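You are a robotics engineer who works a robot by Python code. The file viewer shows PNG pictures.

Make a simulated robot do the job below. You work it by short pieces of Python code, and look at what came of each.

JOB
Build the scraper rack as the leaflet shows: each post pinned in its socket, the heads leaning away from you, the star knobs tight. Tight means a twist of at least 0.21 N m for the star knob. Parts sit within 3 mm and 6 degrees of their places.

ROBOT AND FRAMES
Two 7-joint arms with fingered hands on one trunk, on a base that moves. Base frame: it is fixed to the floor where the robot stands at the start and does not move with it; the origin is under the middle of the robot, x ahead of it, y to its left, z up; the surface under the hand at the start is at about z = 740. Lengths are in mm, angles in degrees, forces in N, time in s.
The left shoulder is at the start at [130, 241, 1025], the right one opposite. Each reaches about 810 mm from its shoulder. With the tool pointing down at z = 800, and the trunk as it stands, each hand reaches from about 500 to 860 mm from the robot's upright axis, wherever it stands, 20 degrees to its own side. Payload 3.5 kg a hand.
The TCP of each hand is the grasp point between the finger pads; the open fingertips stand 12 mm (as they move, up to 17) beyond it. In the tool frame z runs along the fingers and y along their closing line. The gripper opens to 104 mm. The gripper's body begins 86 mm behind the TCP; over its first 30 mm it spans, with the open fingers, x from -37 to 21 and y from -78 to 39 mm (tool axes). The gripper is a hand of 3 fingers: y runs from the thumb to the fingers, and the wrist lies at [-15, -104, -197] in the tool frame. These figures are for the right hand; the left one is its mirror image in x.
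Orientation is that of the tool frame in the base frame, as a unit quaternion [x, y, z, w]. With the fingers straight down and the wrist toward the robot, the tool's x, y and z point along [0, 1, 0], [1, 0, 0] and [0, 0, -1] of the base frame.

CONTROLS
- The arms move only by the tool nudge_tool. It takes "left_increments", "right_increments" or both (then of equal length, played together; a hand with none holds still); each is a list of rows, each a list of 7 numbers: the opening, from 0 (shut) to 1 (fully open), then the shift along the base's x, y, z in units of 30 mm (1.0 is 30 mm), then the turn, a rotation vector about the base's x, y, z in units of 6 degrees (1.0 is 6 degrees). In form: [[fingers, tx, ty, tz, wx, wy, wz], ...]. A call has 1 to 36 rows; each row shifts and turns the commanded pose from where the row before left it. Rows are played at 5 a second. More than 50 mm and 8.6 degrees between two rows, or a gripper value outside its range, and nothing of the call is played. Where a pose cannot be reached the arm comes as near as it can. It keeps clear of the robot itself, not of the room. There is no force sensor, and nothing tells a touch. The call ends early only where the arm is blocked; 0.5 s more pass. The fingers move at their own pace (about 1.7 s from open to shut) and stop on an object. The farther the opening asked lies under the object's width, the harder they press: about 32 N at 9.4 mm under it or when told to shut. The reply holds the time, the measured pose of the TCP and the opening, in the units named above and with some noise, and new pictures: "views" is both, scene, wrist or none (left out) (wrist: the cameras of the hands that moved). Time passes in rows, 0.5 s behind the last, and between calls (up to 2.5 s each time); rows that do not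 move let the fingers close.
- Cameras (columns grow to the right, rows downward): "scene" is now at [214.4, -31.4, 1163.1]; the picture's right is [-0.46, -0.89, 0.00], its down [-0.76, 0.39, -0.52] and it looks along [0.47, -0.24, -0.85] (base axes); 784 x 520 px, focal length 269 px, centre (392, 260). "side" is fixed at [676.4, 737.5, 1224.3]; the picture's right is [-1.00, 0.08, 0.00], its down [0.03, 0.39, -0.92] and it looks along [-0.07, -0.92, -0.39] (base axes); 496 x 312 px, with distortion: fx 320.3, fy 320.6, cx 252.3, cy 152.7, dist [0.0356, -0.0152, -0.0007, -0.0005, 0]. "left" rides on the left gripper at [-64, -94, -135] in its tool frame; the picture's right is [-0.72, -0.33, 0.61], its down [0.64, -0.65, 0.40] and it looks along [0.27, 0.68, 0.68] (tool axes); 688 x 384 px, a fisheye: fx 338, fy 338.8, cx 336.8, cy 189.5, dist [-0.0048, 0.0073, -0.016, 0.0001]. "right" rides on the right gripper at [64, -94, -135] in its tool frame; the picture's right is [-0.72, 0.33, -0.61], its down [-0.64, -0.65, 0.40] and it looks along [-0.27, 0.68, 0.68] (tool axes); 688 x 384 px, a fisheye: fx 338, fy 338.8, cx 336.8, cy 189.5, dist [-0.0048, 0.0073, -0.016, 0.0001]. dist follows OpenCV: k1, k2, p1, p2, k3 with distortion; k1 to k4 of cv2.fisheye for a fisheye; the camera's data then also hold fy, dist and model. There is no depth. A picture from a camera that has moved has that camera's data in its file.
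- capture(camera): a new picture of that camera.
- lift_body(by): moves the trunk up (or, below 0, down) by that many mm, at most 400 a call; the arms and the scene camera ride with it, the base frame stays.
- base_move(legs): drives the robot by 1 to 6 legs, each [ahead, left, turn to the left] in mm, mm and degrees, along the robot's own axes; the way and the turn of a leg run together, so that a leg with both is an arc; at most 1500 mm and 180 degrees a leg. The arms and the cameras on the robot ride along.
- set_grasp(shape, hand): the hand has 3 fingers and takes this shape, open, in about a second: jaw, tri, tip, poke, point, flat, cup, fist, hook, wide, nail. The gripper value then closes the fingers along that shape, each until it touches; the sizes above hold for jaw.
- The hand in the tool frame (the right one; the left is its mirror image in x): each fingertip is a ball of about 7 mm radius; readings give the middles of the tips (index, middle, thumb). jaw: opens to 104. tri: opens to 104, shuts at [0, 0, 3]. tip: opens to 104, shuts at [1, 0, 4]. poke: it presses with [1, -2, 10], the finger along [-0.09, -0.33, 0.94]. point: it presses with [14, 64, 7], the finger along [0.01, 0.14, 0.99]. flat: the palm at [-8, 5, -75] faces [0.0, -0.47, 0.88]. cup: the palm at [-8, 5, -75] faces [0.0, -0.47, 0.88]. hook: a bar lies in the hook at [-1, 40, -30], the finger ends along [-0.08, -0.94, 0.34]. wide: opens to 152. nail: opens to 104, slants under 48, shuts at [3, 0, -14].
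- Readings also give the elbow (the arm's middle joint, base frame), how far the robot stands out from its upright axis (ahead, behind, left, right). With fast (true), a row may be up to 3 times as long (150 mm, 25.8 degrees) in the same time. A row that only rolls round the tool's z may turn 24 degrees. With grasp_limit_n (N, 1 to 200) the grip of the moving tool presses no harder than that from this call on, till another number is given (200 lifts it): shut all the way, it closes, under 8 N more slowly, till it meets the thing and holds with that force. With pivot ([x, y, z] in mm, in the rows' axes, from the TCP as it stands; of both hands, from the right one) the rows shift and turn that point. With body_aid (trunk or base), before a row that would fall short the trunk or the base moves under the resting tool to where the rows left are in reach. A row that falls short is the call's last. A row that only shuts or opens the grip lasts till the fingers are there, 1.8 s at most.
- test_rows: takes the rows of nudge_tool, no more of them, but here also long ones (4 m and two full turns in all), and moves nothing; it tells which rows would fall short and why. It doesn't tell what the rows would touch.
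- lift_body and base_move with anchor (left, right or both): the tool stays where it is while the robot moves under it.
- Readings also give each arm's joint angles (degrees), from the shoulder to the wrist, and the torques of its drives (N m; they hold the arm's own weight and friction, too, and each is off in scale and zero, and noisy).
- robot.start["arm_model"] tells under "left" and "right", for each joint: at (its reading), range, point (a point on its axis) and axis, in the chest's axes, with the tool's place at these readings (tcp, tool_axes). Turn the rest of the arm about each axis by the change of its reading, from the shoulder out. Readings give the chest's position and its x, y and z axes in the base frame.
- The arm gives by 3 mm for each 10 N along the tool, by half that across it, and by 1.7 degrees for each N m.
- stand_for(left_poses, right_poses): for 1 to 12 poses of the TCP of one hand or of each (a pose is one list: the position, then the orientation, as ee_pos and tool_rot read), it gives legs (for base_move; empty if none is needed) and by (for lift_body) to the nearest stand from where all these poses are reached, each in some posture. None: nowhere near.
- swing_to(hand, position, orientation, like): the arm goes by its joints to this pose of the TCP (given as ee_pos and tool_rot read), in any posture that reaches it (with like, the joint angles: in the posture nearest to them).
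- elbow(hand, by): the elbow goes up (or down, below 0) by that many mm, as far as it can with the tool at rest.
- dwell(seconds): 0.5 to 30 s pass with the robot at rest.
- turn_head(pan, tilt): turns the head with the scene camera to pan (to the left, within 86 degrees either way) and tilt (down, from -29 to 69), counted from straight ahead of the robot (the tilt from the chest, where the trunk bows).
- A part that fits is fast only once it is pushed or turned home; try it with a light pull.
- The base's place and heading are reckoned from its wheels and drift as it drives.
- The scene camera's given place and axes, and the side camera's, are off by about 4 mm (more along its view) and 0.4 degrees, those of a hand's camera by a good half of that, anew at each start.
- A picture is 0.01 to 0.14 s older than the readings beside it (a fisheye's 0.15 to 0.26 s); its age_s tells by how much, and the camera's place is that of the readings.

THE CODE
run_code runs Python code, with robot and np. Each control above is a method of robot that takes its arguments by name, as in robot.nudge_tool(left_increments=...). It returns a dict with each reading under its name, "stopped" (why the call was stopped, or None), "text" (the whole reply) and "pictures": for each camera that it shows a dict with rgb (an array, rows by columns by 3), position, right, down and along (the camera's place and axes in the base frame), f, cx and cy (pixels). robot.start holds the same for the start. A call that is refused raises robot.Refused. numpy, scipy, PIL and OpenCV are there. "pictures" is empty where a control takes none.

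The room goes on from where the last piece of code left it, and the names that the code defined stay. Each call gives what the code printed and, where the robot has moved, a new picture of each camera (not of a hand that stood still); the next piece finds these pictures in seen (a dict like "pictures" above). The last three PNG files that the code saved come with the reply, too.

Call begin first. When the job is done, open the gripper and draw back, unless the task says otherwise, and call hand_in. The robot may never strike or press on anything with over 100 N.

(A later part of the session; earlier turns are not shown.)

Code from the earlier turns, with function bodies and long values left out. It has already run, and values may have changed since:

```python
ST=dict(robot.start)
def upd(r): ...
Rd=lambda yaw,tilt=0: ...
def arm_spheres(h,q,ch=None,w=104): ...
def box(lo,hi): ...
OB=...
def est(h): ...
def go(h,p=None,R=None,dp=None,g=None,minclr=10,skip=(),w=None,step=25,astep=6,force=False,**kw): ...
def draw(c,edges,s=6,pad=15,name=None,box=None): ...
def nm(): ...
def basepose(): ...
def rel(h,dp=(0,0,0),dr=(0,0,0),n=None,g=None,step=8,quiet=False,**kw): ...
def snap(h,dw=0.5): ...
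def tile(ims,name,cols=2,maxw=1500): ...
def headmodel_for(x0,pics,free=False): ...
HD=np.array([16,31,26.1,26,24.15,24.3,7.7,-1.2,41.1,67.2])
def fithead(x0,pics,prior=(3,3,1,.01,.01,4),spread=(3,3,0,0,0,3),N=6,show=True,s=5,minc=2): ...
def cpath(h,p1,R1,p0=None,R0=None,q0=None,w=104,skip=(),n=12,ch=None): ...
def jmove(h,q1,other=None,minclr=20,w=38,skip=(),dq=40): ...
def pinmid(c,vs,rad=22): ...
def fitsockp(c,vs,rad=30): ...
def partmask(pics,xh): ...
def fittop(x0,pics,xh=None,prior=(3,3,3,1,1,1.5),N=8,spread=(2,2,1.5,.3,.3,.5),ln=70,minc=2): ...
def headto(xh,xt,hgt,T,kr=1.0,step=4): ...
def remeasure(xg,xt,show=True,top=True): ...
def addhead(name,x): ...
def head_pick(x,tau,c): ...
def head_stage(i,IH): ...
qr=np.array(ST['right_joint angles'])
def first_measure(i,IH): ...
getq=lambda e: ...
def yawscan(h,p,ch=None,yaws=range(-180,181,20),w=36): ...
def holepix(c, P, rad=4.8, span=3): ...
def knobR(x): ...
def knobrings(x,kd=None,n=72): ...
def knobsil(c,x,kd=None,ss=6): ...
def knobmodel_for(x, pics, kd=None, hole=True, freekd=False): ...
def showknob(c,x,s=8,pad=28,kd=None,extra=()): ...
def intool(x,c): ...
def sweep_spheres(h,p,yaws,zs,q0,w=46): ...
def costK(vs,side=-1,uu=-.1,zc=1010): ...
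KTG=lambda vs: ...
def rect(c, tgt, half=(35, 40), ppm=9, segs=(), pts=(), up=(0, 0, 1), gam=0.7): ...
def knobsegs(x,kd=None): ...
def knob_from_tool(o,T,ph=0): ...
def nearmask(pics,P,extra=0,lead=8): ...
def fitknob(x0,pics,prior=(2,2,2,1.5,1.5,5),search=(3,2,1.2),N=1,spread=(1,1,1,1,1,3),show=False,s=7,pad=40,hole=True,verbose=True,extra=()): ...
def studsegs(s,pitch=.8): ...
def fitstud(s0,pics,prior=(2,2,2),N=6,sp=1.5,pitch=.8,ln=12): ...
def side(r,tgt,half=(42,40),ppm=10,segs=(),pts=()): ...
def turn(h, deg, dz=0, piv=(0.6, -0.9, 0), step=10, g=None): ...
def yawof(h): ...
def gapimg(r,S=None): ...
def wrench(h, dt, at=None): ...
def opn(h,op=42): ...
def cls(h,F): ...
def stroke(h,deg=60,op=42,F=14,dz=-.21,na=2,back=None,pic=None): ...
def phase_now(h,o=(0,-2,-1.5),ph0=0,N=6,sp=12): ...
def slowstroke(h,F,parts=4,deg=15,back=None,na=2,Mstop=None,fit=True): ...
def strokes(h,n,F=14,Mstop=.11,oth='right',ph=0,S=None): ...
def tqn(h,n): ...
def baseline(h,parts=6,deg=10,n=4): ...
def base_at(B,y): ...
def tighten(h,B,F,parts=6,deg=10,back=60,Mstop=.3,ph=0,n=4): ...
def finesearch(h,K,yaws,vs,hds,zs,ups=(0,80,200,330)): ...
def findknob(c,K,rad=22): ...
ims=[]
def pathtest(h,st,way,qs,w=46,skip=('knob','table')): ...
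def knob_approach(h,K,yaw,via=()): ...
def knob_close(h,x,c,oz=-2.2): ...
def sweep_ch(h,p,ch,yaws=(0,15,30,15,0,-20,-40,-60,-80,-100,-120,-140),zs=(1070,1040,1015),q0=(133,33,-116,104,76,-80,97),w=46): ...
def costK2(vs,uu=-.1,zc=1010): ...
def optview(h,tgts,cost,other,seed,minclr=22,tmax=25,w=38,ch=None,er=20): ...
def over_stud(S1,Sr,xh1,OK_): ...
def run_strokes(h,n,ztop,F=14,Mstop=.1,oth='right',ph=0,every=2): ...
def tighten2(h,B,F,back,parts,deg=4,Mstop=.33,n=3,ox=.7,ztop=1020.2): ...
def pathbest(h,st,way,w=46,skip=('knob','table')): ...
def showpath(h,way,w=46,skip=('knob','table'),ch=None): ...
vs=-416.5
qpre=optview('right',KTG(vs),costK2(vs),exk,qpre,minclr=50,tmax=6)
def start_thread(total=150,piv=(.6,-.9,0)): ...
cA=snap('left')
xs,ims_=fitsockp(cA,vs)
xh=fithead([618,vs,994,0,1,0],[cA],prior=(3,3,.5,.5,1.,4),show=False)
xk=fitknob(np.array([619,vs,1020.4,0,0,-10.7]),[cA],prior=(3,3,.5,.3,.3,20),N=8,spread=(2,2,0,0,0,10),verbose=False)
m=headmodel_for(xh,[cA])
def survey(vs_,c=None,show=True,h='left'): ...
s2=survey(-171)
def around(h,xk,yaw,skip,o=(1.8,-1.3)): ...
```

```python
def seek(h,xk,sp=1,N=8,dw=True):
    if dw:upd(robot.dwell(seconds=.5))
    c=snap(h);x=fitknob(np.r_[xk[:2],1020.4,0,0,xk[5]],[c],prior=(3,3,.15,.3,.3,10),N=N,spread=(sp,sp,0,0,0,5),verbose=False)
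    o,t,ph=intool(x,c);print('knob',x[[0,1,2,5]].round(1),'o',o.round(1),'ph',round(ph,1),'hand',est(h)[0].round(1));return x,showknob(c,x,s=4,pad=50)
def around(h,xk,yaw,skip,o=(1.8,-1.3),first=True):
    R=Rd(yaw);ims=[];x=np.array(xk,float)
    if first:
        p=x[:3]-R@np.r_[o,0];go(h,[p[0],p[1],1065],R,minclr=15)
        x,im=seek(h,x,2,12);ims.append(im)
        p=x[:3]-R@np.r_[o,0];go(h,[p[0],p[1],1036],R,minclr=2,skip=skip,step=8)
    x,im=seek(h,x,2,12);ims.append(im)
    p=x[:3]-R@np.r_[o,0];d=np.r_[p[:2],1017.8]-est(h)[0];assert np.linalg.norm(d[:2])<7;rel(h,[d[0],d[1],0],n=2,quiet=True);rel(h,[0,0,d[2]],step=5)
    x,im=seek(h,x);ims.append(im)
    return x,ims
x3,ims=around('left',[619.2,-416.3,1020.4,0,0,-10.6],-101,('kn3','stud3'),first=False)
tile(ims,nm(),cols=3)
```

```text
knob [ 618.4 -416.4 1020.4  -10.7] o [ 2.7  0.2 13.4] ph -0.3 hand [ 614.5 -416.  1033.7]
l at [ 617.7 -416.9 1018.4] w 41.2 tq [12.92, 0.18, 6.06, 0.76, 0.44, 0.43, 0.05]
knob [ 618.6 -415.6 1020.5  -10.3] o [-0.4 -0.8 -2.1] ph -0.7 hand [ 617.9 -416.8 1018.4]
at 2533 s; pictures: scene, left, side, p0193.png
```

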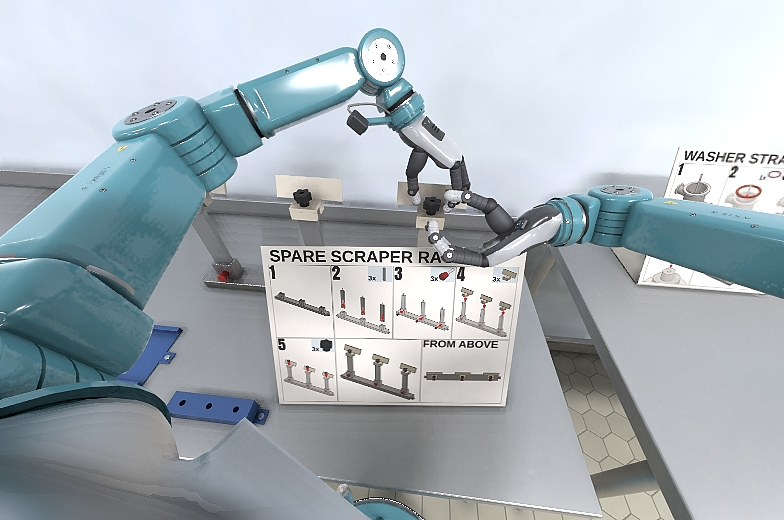

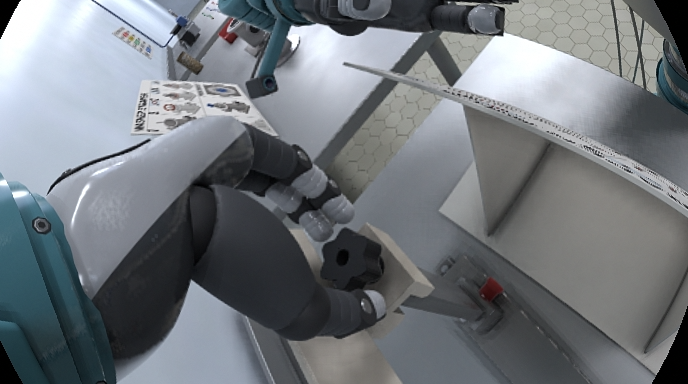

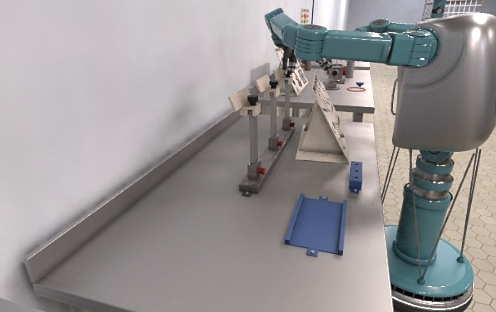

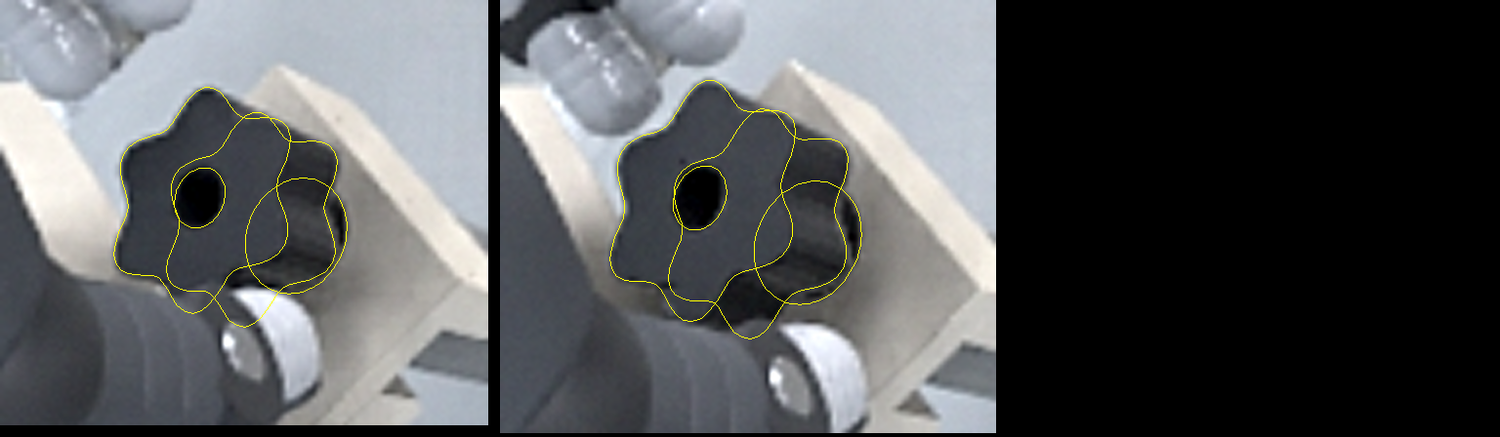

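```python
h='left';ims=[]
rel(h,[-2,0,0],n=2,quiet=True);t0=tqn(h,3)
cls(h,8);x,im=seek(h,x3);ims.append(im);print(wrench(h,tqn(h,3)-t0),ST['left_gripper_width'])
for k in range(4):
    d=614.0-x[0]
    if abs(d)<.6:break
    rel(h,[np.clip(d,-2.5,2.5),0,0],n=2,quiet=True);x,im=seek(h,x);ims.append(im);print(wrench(h,tqn(h,3)-t0))
opn(h);x,im=seek(h,x,2,12);ims.append(im)
upd(robot.dwell(seconds=3));x,im=seek(h,x,2,12);ims.append(im)
tile(ims,nm(),cols=4)
```

```text
knob [ 618.1 -417.6 1020.6  -10.7] o [ 1.8 -0.  -2.2] ph -0.3 hand [ 615.3 -417.9 1018.4]
(array([-0.15, -0.4 ,  0.19]), np.float64(-0.020885986797655888)) 24.6
knob [ 616.2 -418.1 1020.4  -10.8] o [ 2.  -0.  -2.3] ph -0.3 hand [ 613.2 -418.  1018.6]
(array([-0.12, -0.51, -0.11]), np.float64(-0.003133462031084379))
knob [ 614.3 -417.6 1020.4  -10.8] o [ 1.9 -0.4 -2.3] ph -0.2 hand [ 611.8 -418.1 1018.1]
(array([-0.13, -0.48, -0.45]), np.float64(-0.026631041203225434))
knob [ 618.2 -416.1 1020.5  -10.7] o [ 5.5 -2.7 -2.2] ph -0.3 hand [ 611.8 -418.1 1018.2]
knob [ 618.2 -416.1 1020.5  -10.6] o [ 5.4 -2.7 -2.3] ph -0.4 hand [ 611.8 -418.1 1018.2]
at 2550 s; pictures: scene, left, side, p0194.png
```

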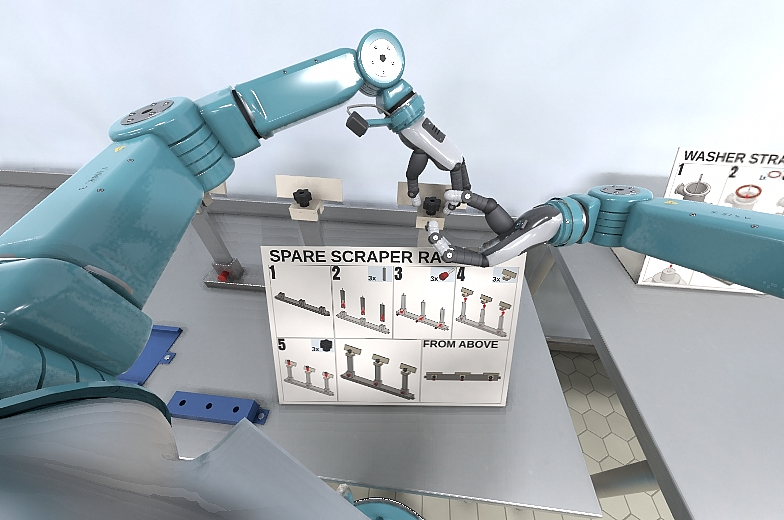

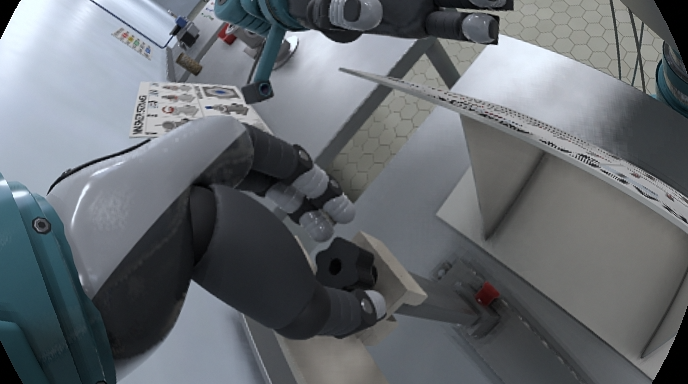

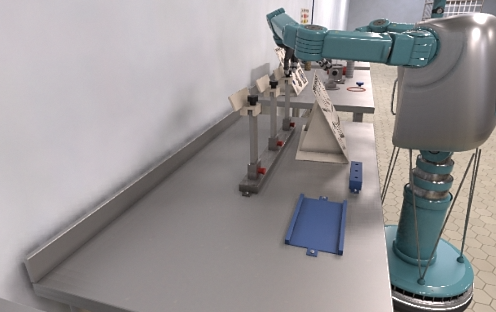

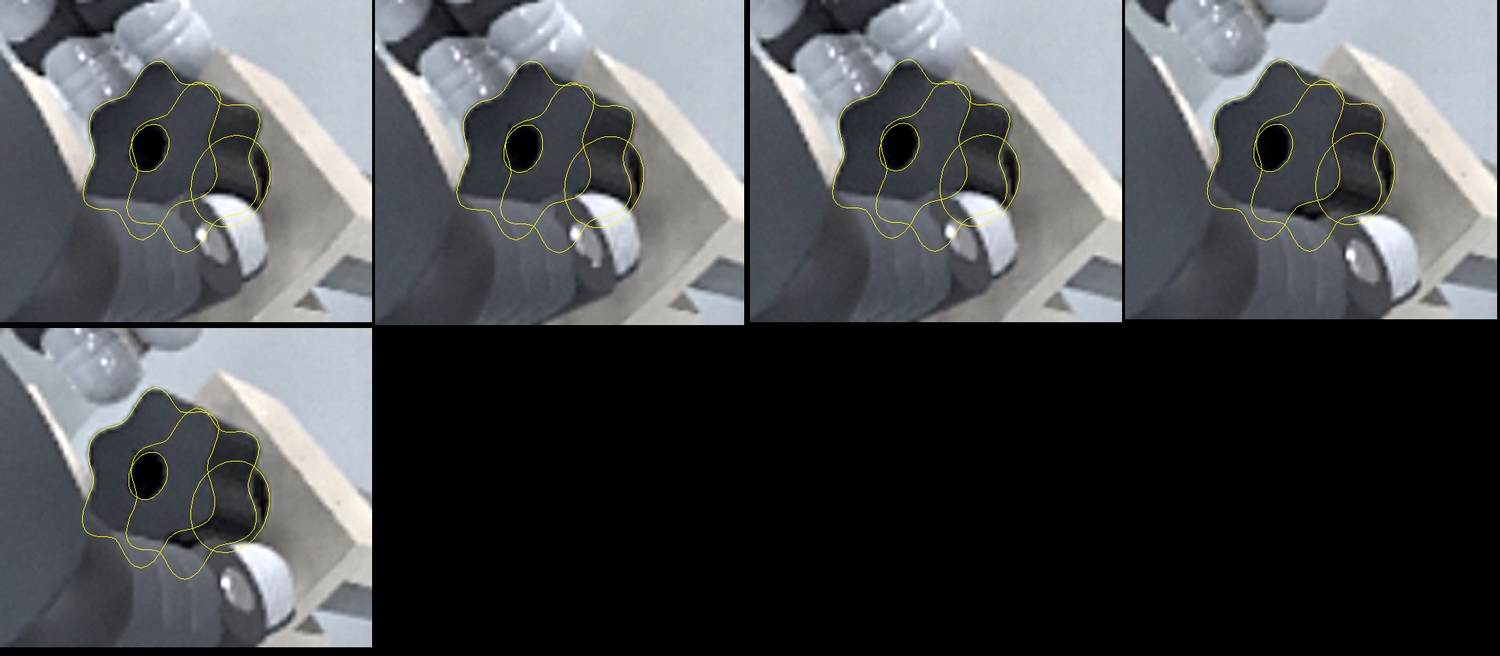

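```python
h='left';ims=[]
rel(h,[4.5,1,0],n=3,quiet=True);x,im=seek(h,x,2,12);t0=tqn(h,3)
cls(h,10);x,im=seek(h,x);ims.append(im)
for k in range(7):
    rel(h,[-2.5 if x[0]>613 else -1.2,0,0],n=2,quiet=True);x,im=seek(h,x-[1.5,0,0,0,0,0],dw=False);F,M=wrench(h,tqn(h,3)-t0);print('   F',F.round(1),round(M,3))
    if F[0]<-2 or x[0]<608.3:break
ims.append(im)
tile(ims,nm(),cols=4)
```

```text
knob [ 618.3 -416.5 1020.5  -10.7] o [ 2.  -0.1 -0.9] ph -0.3 hand [ 615.  -416.2 1019.6]
knob [ 618.4 -416.8 1020.5  -10.4] o [ 2.3  0.1 -0.9] ph -0.7 hand [ 614.8 -416.3 1019.5]
knob [ 615.6 -416.5 1020.3  -10.9] o [ 2.2 -0.5 -1.7] ph -0.1 hand [ 612.8 -417.3 1018.6]
   F [-0.3 -0.5 -0.4] -0.007
knob [ 613.5 -415.9 1020.4  -10.9] o [ 2.2 -0.5 -1.8] ph -0.1 hand [ 610.7 -416.6 1018.9]
   F [-0.1 -0.3 -0.5] 0.0
knob [ 611.7 -416.8 1020.4  -11. ] o [ 2.5 -0.2 -1.2] ph 0.0 hand [ 608.4 -416.4 1019.6]
   F [-0.7 -0.4  0.1] 0.004
knob [ 610.1 -415.8 1020.4  -11.2] o [ 2.3 -0.6 -1.7] ph 0.2 hand [ 607.  -416.4 1018.8]
   F [-0.5 -0.7 -0.6] -0.001
knob [ 609.3 -416.6 1020.5  -11.2] o [ 2.5 -0.2 -1.2] ph 0.2 hand [ 606.5 -416.6 1019.6]
   F [-0.6 -0.6 -0.2] -0.01
knob [ 608.3 -416.1 1020.3  -11.4] o [ 2.8 -0.1 -1.3] ph 0.4 hand [ 604.4 -416.1 1019.2]
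   F [-1.9 -0.1 -0. ] 0.044
at 2568 s; pictures: scene, left, side, p0195.png
```

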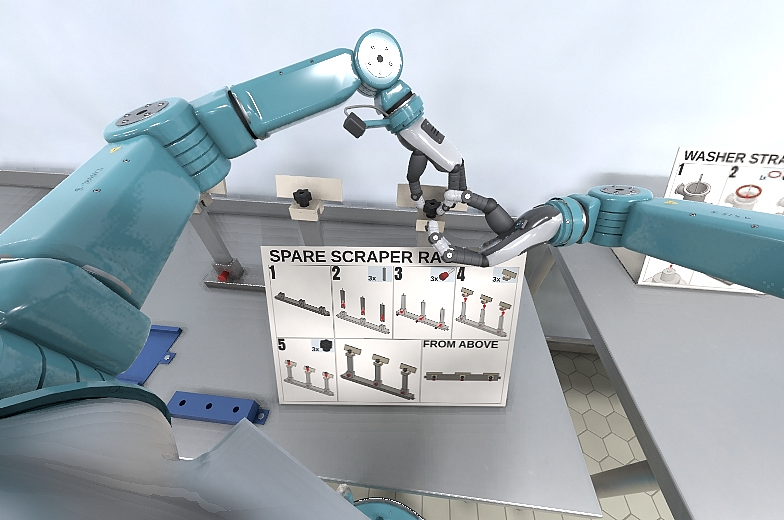

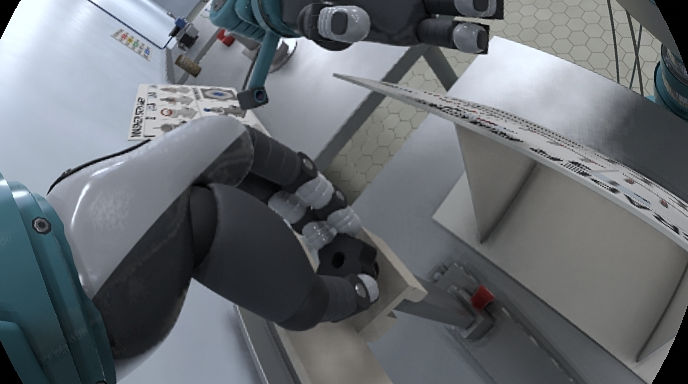

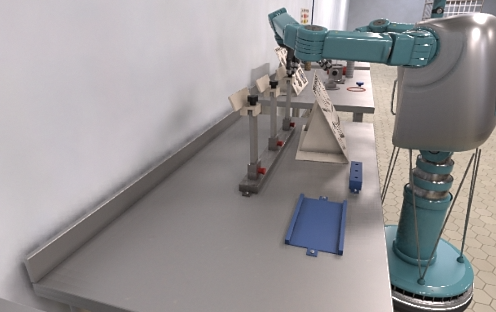

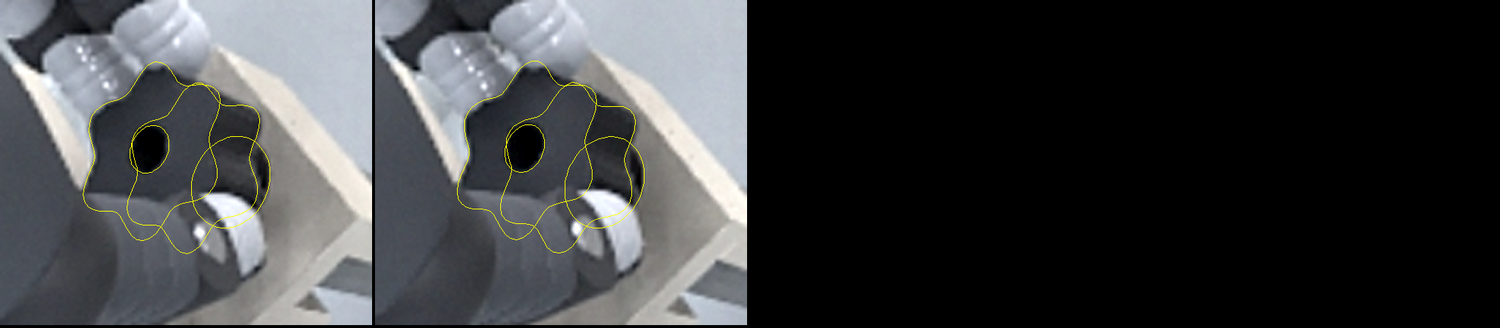

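```python
ims=[]
for k in range(5):
    d=612.6-x[0]
    if d<.7:break
    rel(h,[min(d*.8,2),0,0],n=2,quiet=True);x,im=seek(h,x+[1,0,0,0,0,0],dw=True)
ims.append(im)
opn(h);x,im=seek(h,x,2.5,14);ims.append(im)
upd(robot.dwell(seconds=20));x,im=seek(h,x,2.5,14);ims.append(im)
tile(ims,nm(),cols=4)
```

```text
knob [ 610.5 -416.1 1020.3  -10.6] o [ 2.8 -0.2 -1.7] ph -0.4 hand [ 607.2 -416.  1018.8]
knob [ 611.7 -416.9 1020.4  -11.1] o [ 2.9  0.4 -1.2] ph 0.1 hand [ 608.3 -416.4 1019.5]
knob [ 612.8 -416.4 1020.4  -10.8] o [ 2.8  0.2 -1.3] ph -0.3 hand [ 609.4 -416.  1019.2]
knob [ 614.2 -416.1 1020.4  -10.9] o [ 4.2 -0.1 -1.4] ph -0.2 hand [ 609.4 -415.9 1019.1]
knob [ 614.1 -416.1 1020.4  -11. ] o [ 4.2 -0.2 -1.5] ph -0.0 hand [ 609.4 -415.9 1019.1]
at 2597 s; pictures: scene, left, side, p0196.png
```

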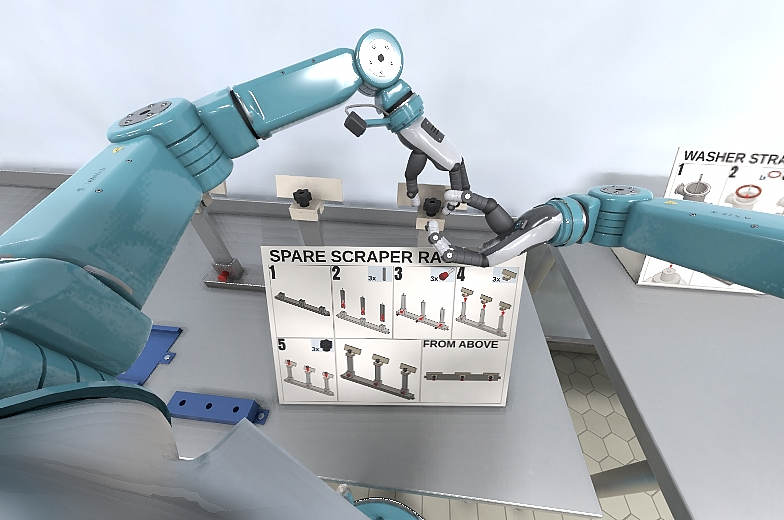

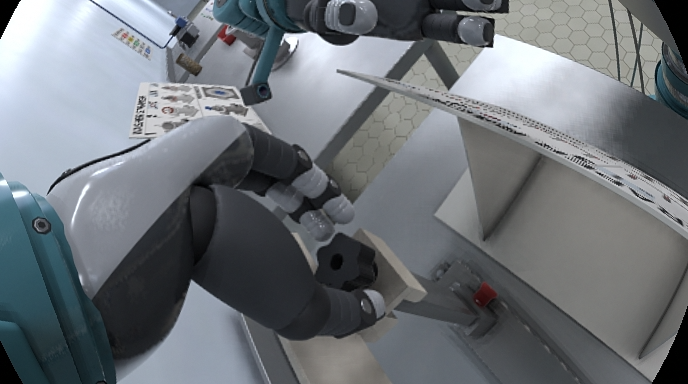

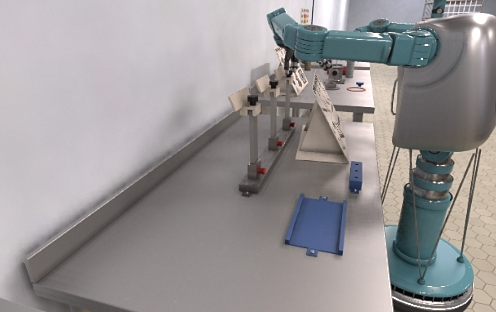

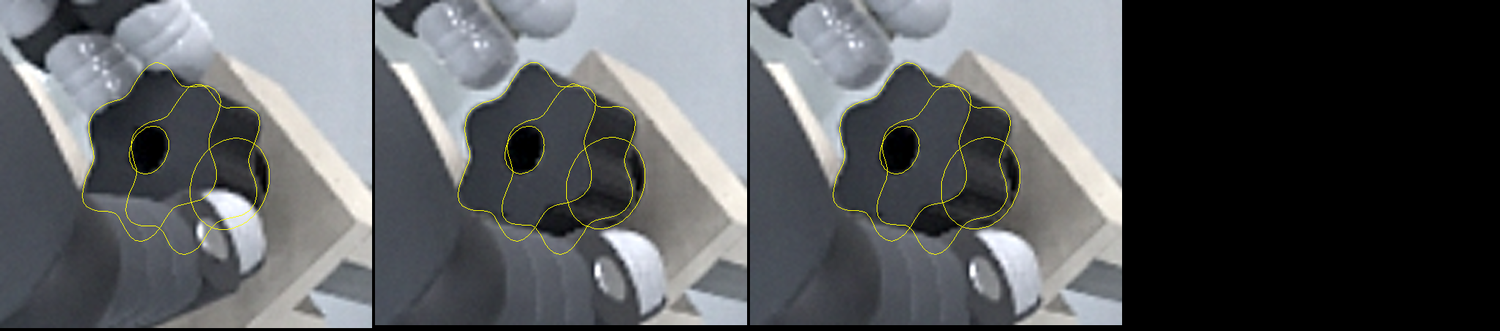

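```python
rel(h,[1.5,0,0],n=1,quiet=True)
rel('left',[0,0,45],step=6)
go('left',[600,-330,1110],Rd(-80),minclr=20)
oth=arm_spheres('left',ST['left_joint angles'],w=42)
jmove('right',qpre,other=oth,minclr=20)
jmove('right',qr,other=oth,minclr=30)
print(est('right')[0],basepose())
```

```text
l at [ 611.  -416.2 1064.5] w 40.9 tq [13.45, -1.43, 6.04, -0.04, 0.48, 0.36, 0.0]
l at [ 600.1 -331.  1109. ] err [ 0.1 -1.  -1. ] [-0.1  0.1  0.1] w 40.9 q [118, 59, -78, 93, 112, -80, -17] clr (35.6, 'kn3', 0)
jpath (33.0, 'leaf', 22)
r at [ 481.6 -510.6 1052.9] q [111, 14, -122, 61, 17, 91, -55]
jpath (40.2, 'leaf', 19)
r at [ 337.8 -737.4 1133.6] q [134, 70, -110, 99, -14, 68, 107]
[ 337.81 -737.4  1133.58] (np.float64(17.114449766471346), np.float64(-359.06999208962964), np.float64(-23.609715396480315))
at 2609 s; pictures: scene, right, left, side
```

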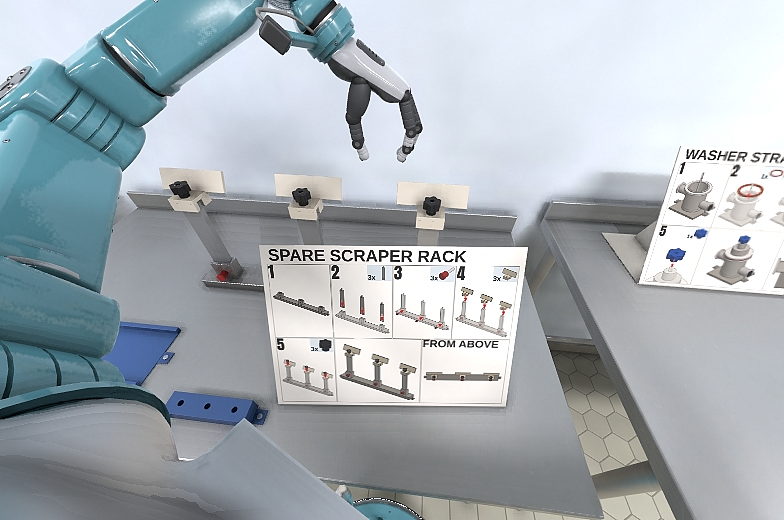

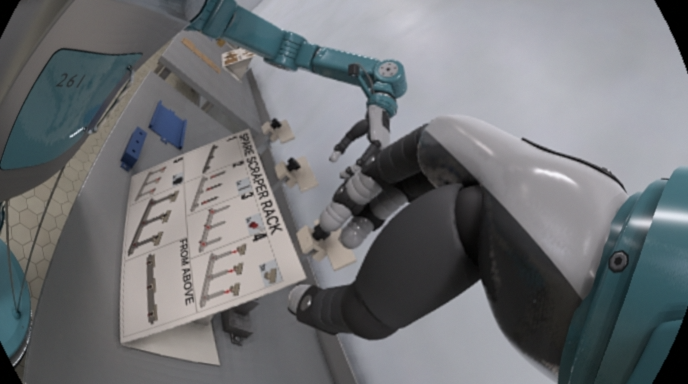

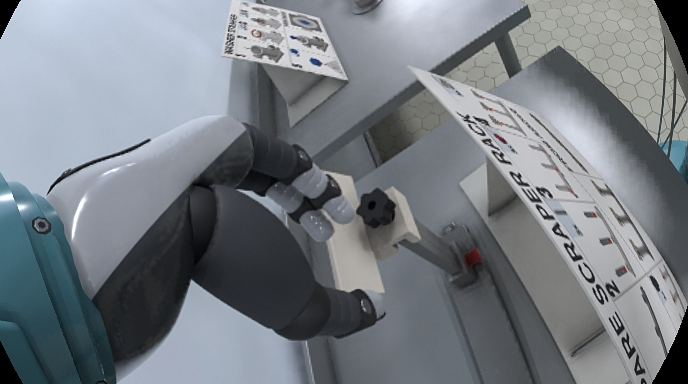

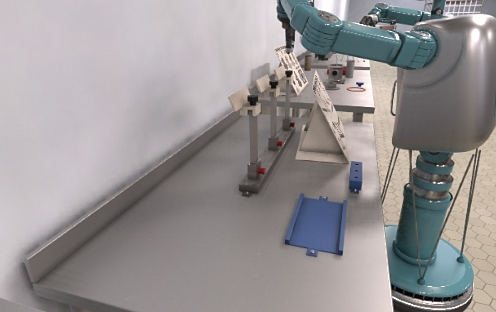

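```python
go('left',[590,-416.5+75,1090],Rd(-60),minclr=20)
s3=survey(-416.5)
tile(s3[4],nm(),cols=3)
for yaw in(-111,-90,-75):
    for v_ in(-171,74.5):
        a=cpath('left',[616,v_,1075],Rd(yaw),w=42);b=cpath('left',[616,v_,1018],Rd(yaw),p0=np.array([616,v_,1075.]),R0=Rd(yaw),q0=a['q'],w=42,skip=('kn1','kn2','stud1','stud2'))
        print(yaw,v_,a,b)
```

```text
l at [ 590.  -341.8 1089.8] err [-0.  -0.3 -0.2] [0.1 0.2 0.3] w 40.9 q [118, 61, -81, 106, 98, -74, 12] clr (64.9, 'kn3', 0)
[(247, [-3.2, 0.7, -0.1]), (238, [-2.8, 0.1, -0.0]), (237, [-3.2, 0.2, 0.0]), (235, [-3.5, 0.2, 0.0]), (235, [-3.5, 0.2, 0.0])]
[806, 806, 756, 732, 608, 603, 578, 539]
fit [ 615.21 -417.76  993.69   -0.37    1.05   -1.33] sd [0.12 0.11 0.19 0.13 0.17 0.09] n 126 med 0.23
sock [ 611.8 -415.8  816.5] pin-sock [-22.7  -0.9] head-sock [  3.4  -2.  177.2] [-0.4  1.  -1.3] knob-sock [  2.1  -1.2 203.8] [ -0.1  -0.4 -10.9]
-111 -171 {'q': array([ 111.7,   67.5,  -76. ,   72.3,  124.7, -104.8,  -69.9]), 'clr': (43.5, 'kn2', 0), 'm': 10, 'err': 0.0, 'self': 203} {'q': array([104.9,  71. , -78.2,  77.2, 124.6, -97.2, -74.1]), 'clr': (11.7, 'hd2_0', 0), 'm': 11, 'err': 0.0, 'self': 256}
-111 74.5 {'q': array([ 155.9,   70. , -146. ,   37.6,  133.9, -114. , -115.9]), 'clr': (34.8, 'kn1', 0), 'm': 1, 'err': 28.6, 'self': 208} {'q': array([ 141.4,   68.8, -146. ,   30.3,  141.1, -114. , -124.8]), 'clr': (10.0, 'hd1_0', 0), 'm': 1, 'err': 26.9, 'self': 261}
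-90 -171 {'q': array([112.9,  75. , -77. ,  83.5, 120.9, -92.2, -50.2]), 'clr': (44.2, 'kn2', 0), 'm': 23, 'err': 0.0, 'self': 201} {'q': array([106.5,  78.6, -80.1,  88.1, 121. , -83.8, -54.4]), 'clr': (12.2, 'hd2_0', 0), 'm': 23, 'err': 0.0, 'self': 269}
-90 74.5 {'q': array([ 150.9,   68.1, -146. ,   26.1,  141.2, -114. , -104.1]), 'clr': (44.0, 'kn1', 0), 'm': 1, 'err': 1.1, 'self': 205} {'q': array([ 151.6,   75.4, -146. ,   37.2,  137.9, -106.1, -103.1]), 'clr': (13.9, 'hd1_0', 0), 'm': 1, 'err': 0.2, 'self': 261}
-75 -171 {'q': array([114.4,  79.5, -78. ,  91.6, 115.5, -84.8, -34.5]), 'clr': (41.7, 'hd2_1', 7), 'm': 30, 'err': 0.0, 'self': 200} {'q': array([108.4,  83.2, -81.8,  96. , 115.2, -75.8, -38.1]), 'clr': (8.6, 'hd2_1', 7), 'm': 31, 'err': 0.0, 'self': 275}
-75 74.5 {'q': array([ 121.6,   81.6,  -74.7,   44. ,  105.6, -113.3,  -77. ]), 'clr': (41.5, 'hd1_1', 7), 'm': 2, 'err': 0.1, 'self': 204} {'q': array([ 112.1,   87.7,  -79.8,   51.5,  114.9, -103.1,  -79.5]), 'clr': (7.8, 'hd1_1', 7), 'm': 3, 'err': 0.1, 'self': 278}
at 2611 s; pictures: scene, left, side, p0197.png
```

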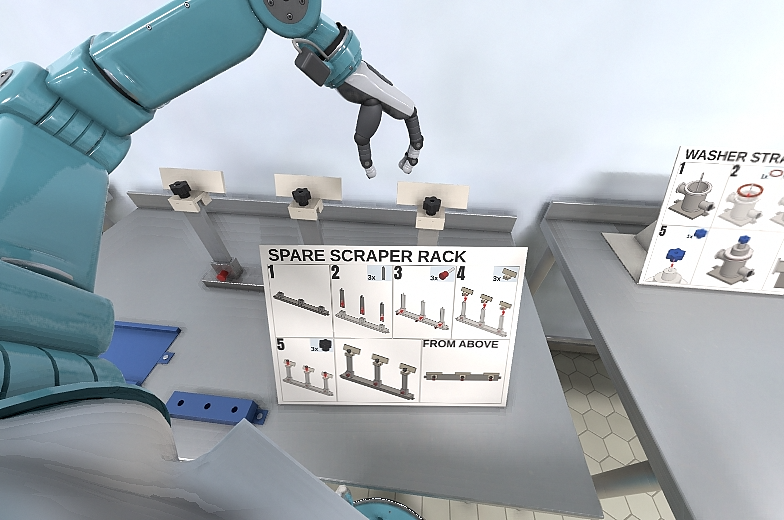

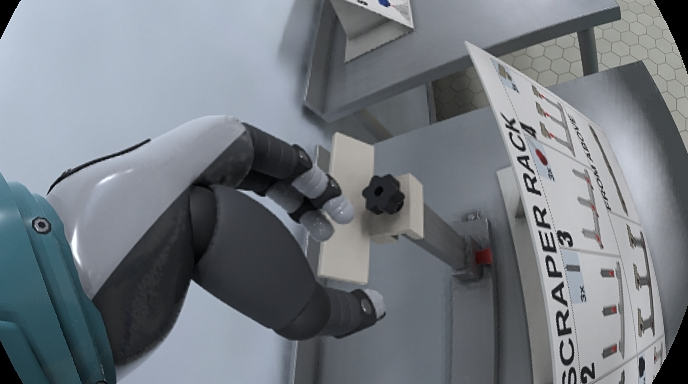

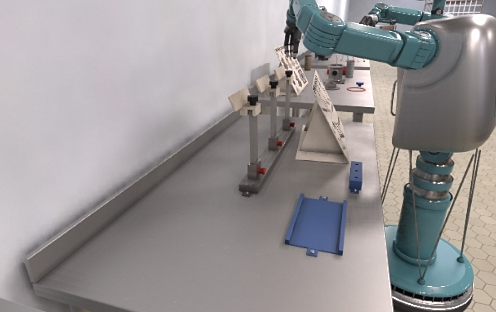

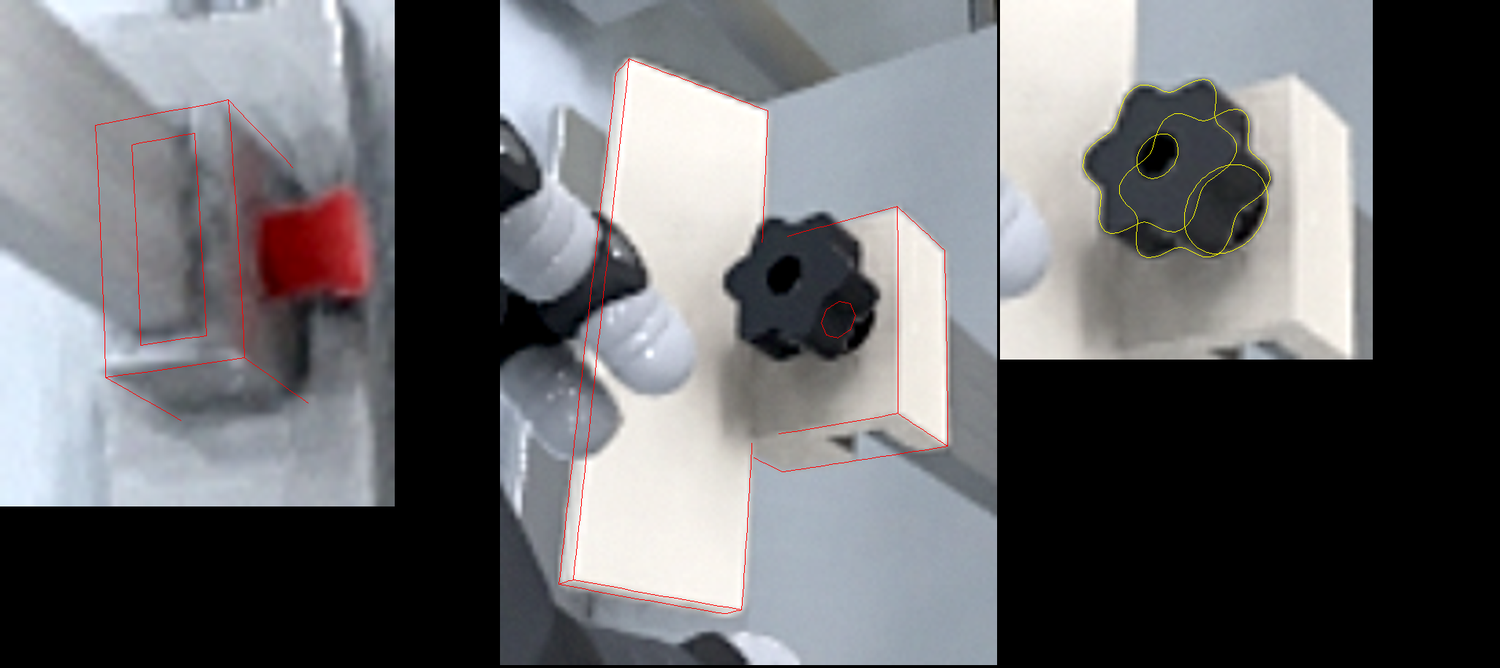

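```python
go('left',[605,-230,1090],Rd(-85),minclr=20)
x2,ims=around('left',[618.1,-169.6,1020.4,0,0,39.1],-108,('kn2','stud2'))
tile(ims,nm(),cols=3)
```

```text
l at [ 604.1 -228.  1089.9] err [-0.9  2.  -0.1] [-0.5 -0.3 -0.1] w 40.9 q [112, 72, -74, 92, 118, -86, -36] clr (60.5, 'kn2', 14)
l at [ 616.  -170.3 1065.5] err [ 0.  -0.   0.5] [ 0.5 -0.  -0. ] w 40.9 q [108, 69, -73, 75, 123, -103, -67] clr (33.7, 'kn2', 0)
knob [ 618.8 -170.2 1020.7   39.6] o [ 2.2 -0.2 44.8] ph 2.4 hand [ 616.  -170.8 1065.5]
l at [ 616.6 -171.5 1035.4] err [-0.1 -0.6 -0.6] [ 0.  -0.1 -0. ] w 40.9 q [111, 71, -81, 78, 126, -97, -70] clr (24.9, 'hd2_1', 14)
knob [ 618.5 -170.2 1020.5   39.3] o [ 0.6 -1.  15.5] ph 2.7 hand [ 616.9 -171.6 1035.3]
l at [ 616.6 -168.7 1018. ] w 40.9 tq [8.28, -1.39, 5.41, 0.58, 0.6, 0.19, 0.03]
knob [ 618.4 -169.8 1020.5   39.7] o [ 1.4  0.8 -2.1] ph 2.3 hand [ 616.7 -168.8 1018.3]
at 2620 s; pictures: scene, left, side, p0198.png
```

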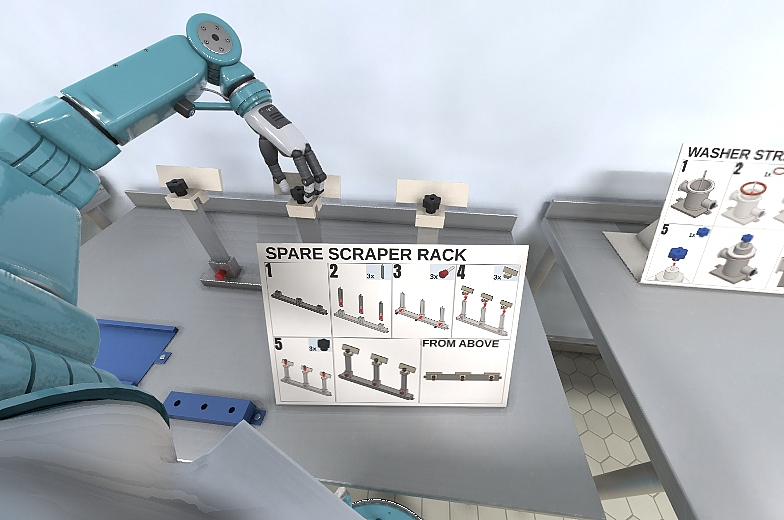

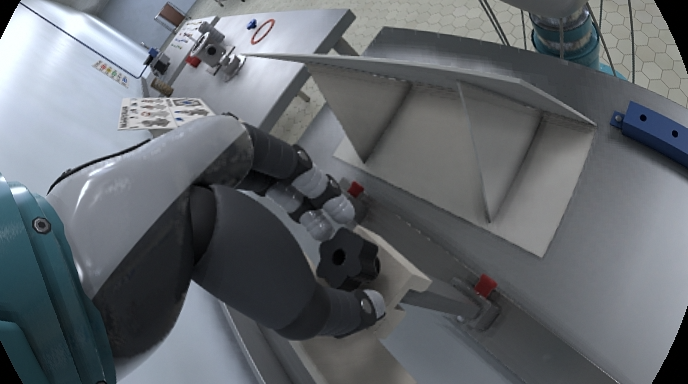

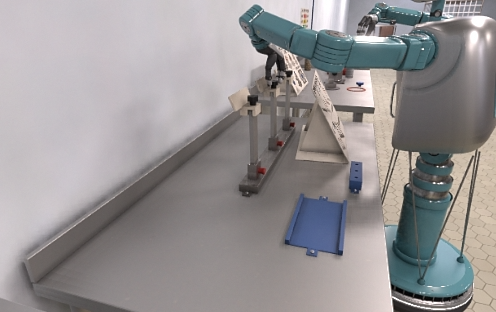

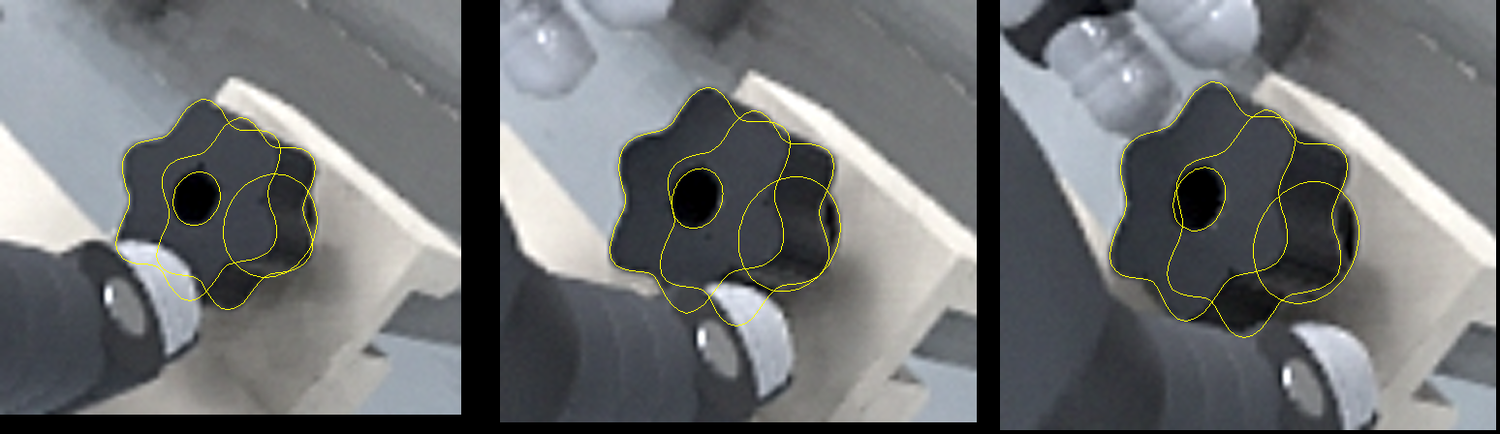

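```python
def upright(h,x):
    ims=[];u0=x[0];t0=tqn(h,3)
    cls(h,10);x,im=seek(h,x);ims.append(im)
    for k in range(9):
        rel(h,[-2.5 if x[0]>u0-5.3 else -1.1,0,0],n=2,quiet=True);x,im=seek(h,x-[1.5,0,0,0,0,0],dw=False);F,M=wrench(h,tqn(h,3)-t0);print('   F',F.round(1),round(M,3))
        if F[0]<-1.8 or x[0]<u0-10.2:break
    ims.append(im);ul=x[0]
    for k in range(5):
        d=ul+4.2-x[0]
        if d<.7:break
        rel(h,[min(d*.8,2),0,0],n=2,quiet=True);x,im=seek(h,x+[1,0,0,0,0,0])
    ims.append(im)
    opn(h);x,im=seek(h,x,2.5,14);ims.append(im)
    upd(robot.dwell(seconds=5));x,im=seek(h,x,2.5,14);ims.append(im)
    print('range',round(ul,1),round(u0,1),'now',round(x[0],1))
    tile(ims,nm(),cols=5);return x
turn(h,-2.5,0,step=2);rel(h,[-.7,-.4,0],n=1,quiet=True)
x2,im=seek(h,x2)
x2=upright(h,x2)
```

```text
knob [ 618.  -169.6 1020.3   39.5] o [ 2.7 -0.8 -2.2] ph 0.2 hand [ 614.3 -169.9 1018.3]
knob [ 618.4 -169.2 1020.4   38.9] o [ 2.9 -1.5 -2.6] ph 0.8 hand [ 614.3 -170.  1017.9]
knob [ 617.8 -170.6 1020.4   41.9] o [ 3.2 -0.8 -2.1] ph -2.2 hand [ 613.4 -170.4 1018.2]
   F [0.3 0.3 0.6] -0.034
knob [ 614.9 -170.  1020.6   39.4] o [ 3.1 -1.5 -2.7] ph 0.3 hand [ 610.6 -170.6 1017.5]
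   F [ 0.2 -0.1  0.3] -0.014
knob [ 612.8 -170.9 1020.6   39.7] o [ 3.9 -0.6 -1.6] ph 0.1 hand [ 608.2 -170.2 1018.8]
   F [-0.5 -0.1  0. ] 0.007
knob [ 610.5 -170.8 1020.4   38.8] o [ 3.8 -1.3 -2.4] ph 1.1 hand [ 605.7 -171.1 1017.7]
   F [-0.4 -0.5  0.1] -0.032
knob [ 607.6 -171.3 1020.4   27.2] o [ 3.1 -0.  -2.7] ph 12.6 hand [ 604.4 -170.6 1017.3]
   F [-1.  -0.1 -0.6] 0.015
knob [ 611.  -169.8 1020.4   38.8] o [ 3.6 -1.5 -2.6] ph 0.9 hand [ 606.  -170.1 1017.8]
knob [ 612.6 -169.7 1020.5   36.1] o [ 4.1 -1.4 -2.4] ph 3.6 hand [ 607.7 -169.4 1018.2]
knob [ 615.2 -169.8 1020.5   39.4] o [ 6.8 -2.4 -2.2] ph 0.3 hand [ 607.3 -169.5 1018.4]
knob [ 615.2 -169.8 1020.5   39.5] o [ 6.9 -2.4 -2.1] ph 0.2 hand [ 607.3 -169.5 1018.4]
range 607.6 618.0 now 615.2
at 2649 s; pictures: scene, left, side, p0199.png
```

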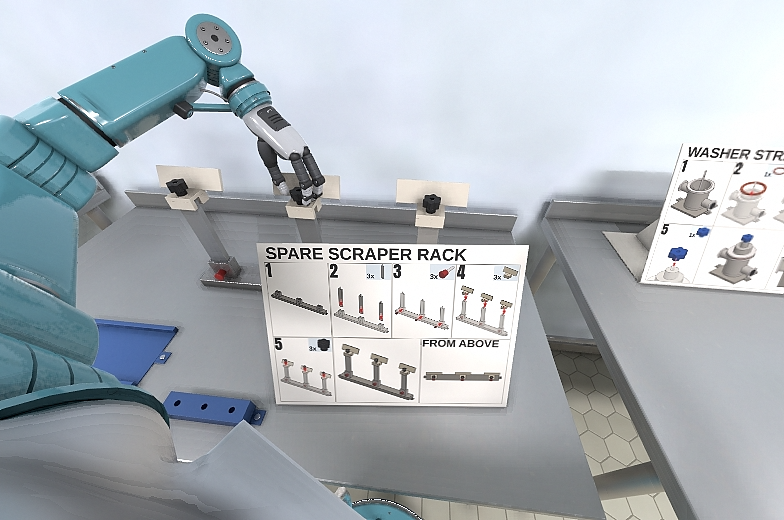

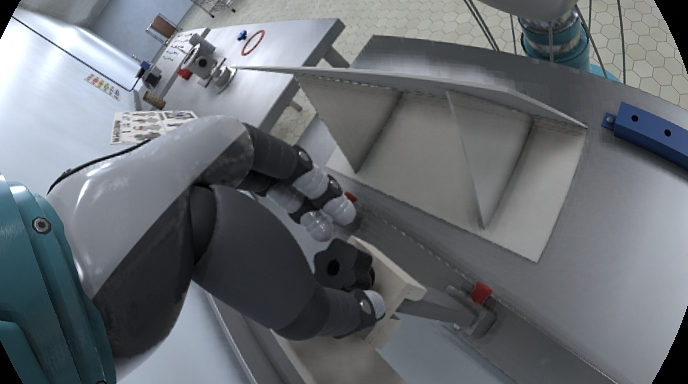

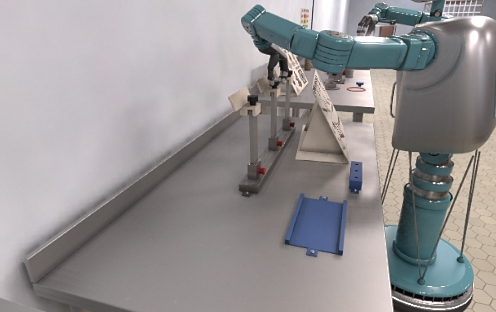

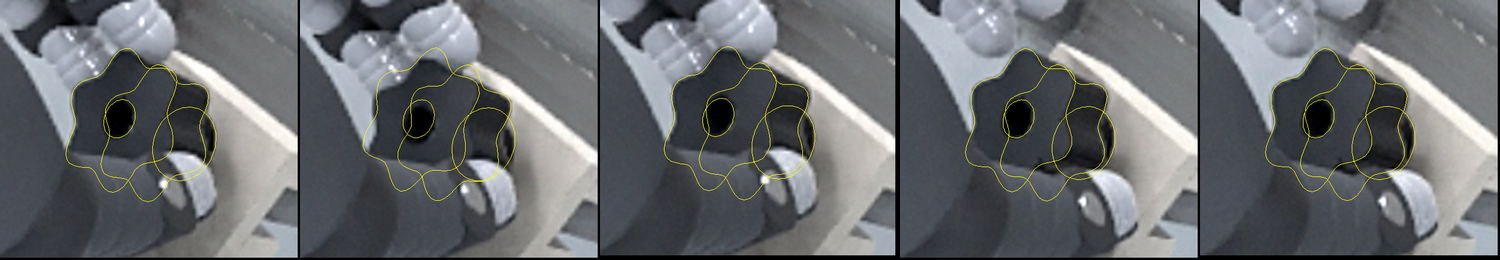

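```python
def upright2(h,x,uc):
    ims=[]
    for k in range(3):
        p,R=est(h);o=(x[:3]-p)@R;d=R@np.r_[o[0]-2.2,o[1]+.6,0]
        if np.linalg.norm(d)<1.1:break
        rel(h,d*.8,n=2,quiet=True);x,im=seek(h,x,2,12)
    t0=tqn(h,4);cls(h,10);x,im=seek(h,x,1.5,12);ims.append(im);off=x[:2]-est(h)[0][:2]
    for k in range(10):
        u=est(h)[0][0]+off[0]
        rel(h,[-2.2 if u>uc-1.5 else -1.0,0,0],n=2,quiet=True);F,M=wrench(h,tqn(h,3)-t0);u=est(h)[0][0]+off[0];print('   u',round(u,1),'F',F.round(1),round(M,3))
        if F[0]<-1.9 or u<uc-6.5:break
    x[:2]=est(h)[0][:2]+off+[1,0];x,im=seek(h,x,1.5,14);ims.append(im);ul=x[0]
    for k in range(5):
        d=uc-.8-x[0]
        if d<.7:break
        rel(h,[min(d*.7,2),0,0],n=2,quiet=True);x[:2]=est(h)[0][:2]+off+[.5,0];x,im=seek(h,x,1.5,12)
    ims.append(im)
    opn(h);x,im=seek(h,x+[1,0,0,0,0,0],2,14);ims.append(im)
    upd(robot.dwell(seconds=5));x,im=seek(h,x,2,14);ims.append(im)
    print('limit',round(ul,1),'now',round(x[0],1))
    tile(ims,nm(),cols=5);return x
x2=upright2(h,x2,613.4)
```

```text
knob [ 615.6 -169.9 1020.5   39.3] o [ 3.  -1.3 -2.2] ph 0.4 hand [ 611.6 -170.3 1017.8]
knob [ 614.7 -169.4 1020.5   39.5] o [ 1.7 -0.7 -2.2] ph 0.2 hand [ 612.2 -170.  1017.9]
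knob [ 615.9 -169.3 1020.5   38.8] o [ 2.7 -1.2 -2.4] ph 0.9 hand [ 612.4 -170.1 1017.8]
   u 613.9 F [-0.2  0.3  0.3] 0.009
   u 610.8 F [-0.3  0.2  1.2] 0.019
   u 610.8 F [0.  0.4 2.7] -0.011
   u 610.5 F [-0.5 -0.   0.6] 0.009
   u 608.8 F [-0.5 -0.2  0.3] -0.024
   u 608.2 F [-2.  -0.3  0.2] -0.038
knob [ 608.8 -169.9 1020.4   38.7] o [ 3.1 -1.6 -3. ] ph 1.0 hand [ 604.7 -170.8 1016.8]
knob [ 609.9 -170.3 1020.4   39.1] o [ 3.4 -0.9 -2.3] ph 0.7 hand [ 605.9 -170.9 1017.9]
knob [ 611.3 -170.4 1020.5   39. ] o [ 3.2 -1.2 -2.5] ph 0.7 hand [ 607.6 -170.9 1018. ]
knob [ 611.5 -170.  1020.6   38.7] o [ 3.  -1.3 -2.5] ph 1.0 hand [ 608.1 -170.5 1018.1]
knob [ 612.7 -169.4 1020.6   38.7] o [ 3.  -1.3 -2.8] ph 1.0 hand [ 608.3 -170.1 1017.6]
knob [ 614.1 -169.3 1020.5   39.1] o [ 4.3 -1.9 -2.5] ph 0.6 hand [ 608.2 -170.1 1017.7]
knob [ 614.4 -169.2 1020.4   38.4] o [ 4.6 -2.1 -2.4] ph 1.3 hand [ 608.2 -170.1 1017.7]
limit 608.8 now 614.4
at 2682 s; pictures: scene, side, p0200.png
```

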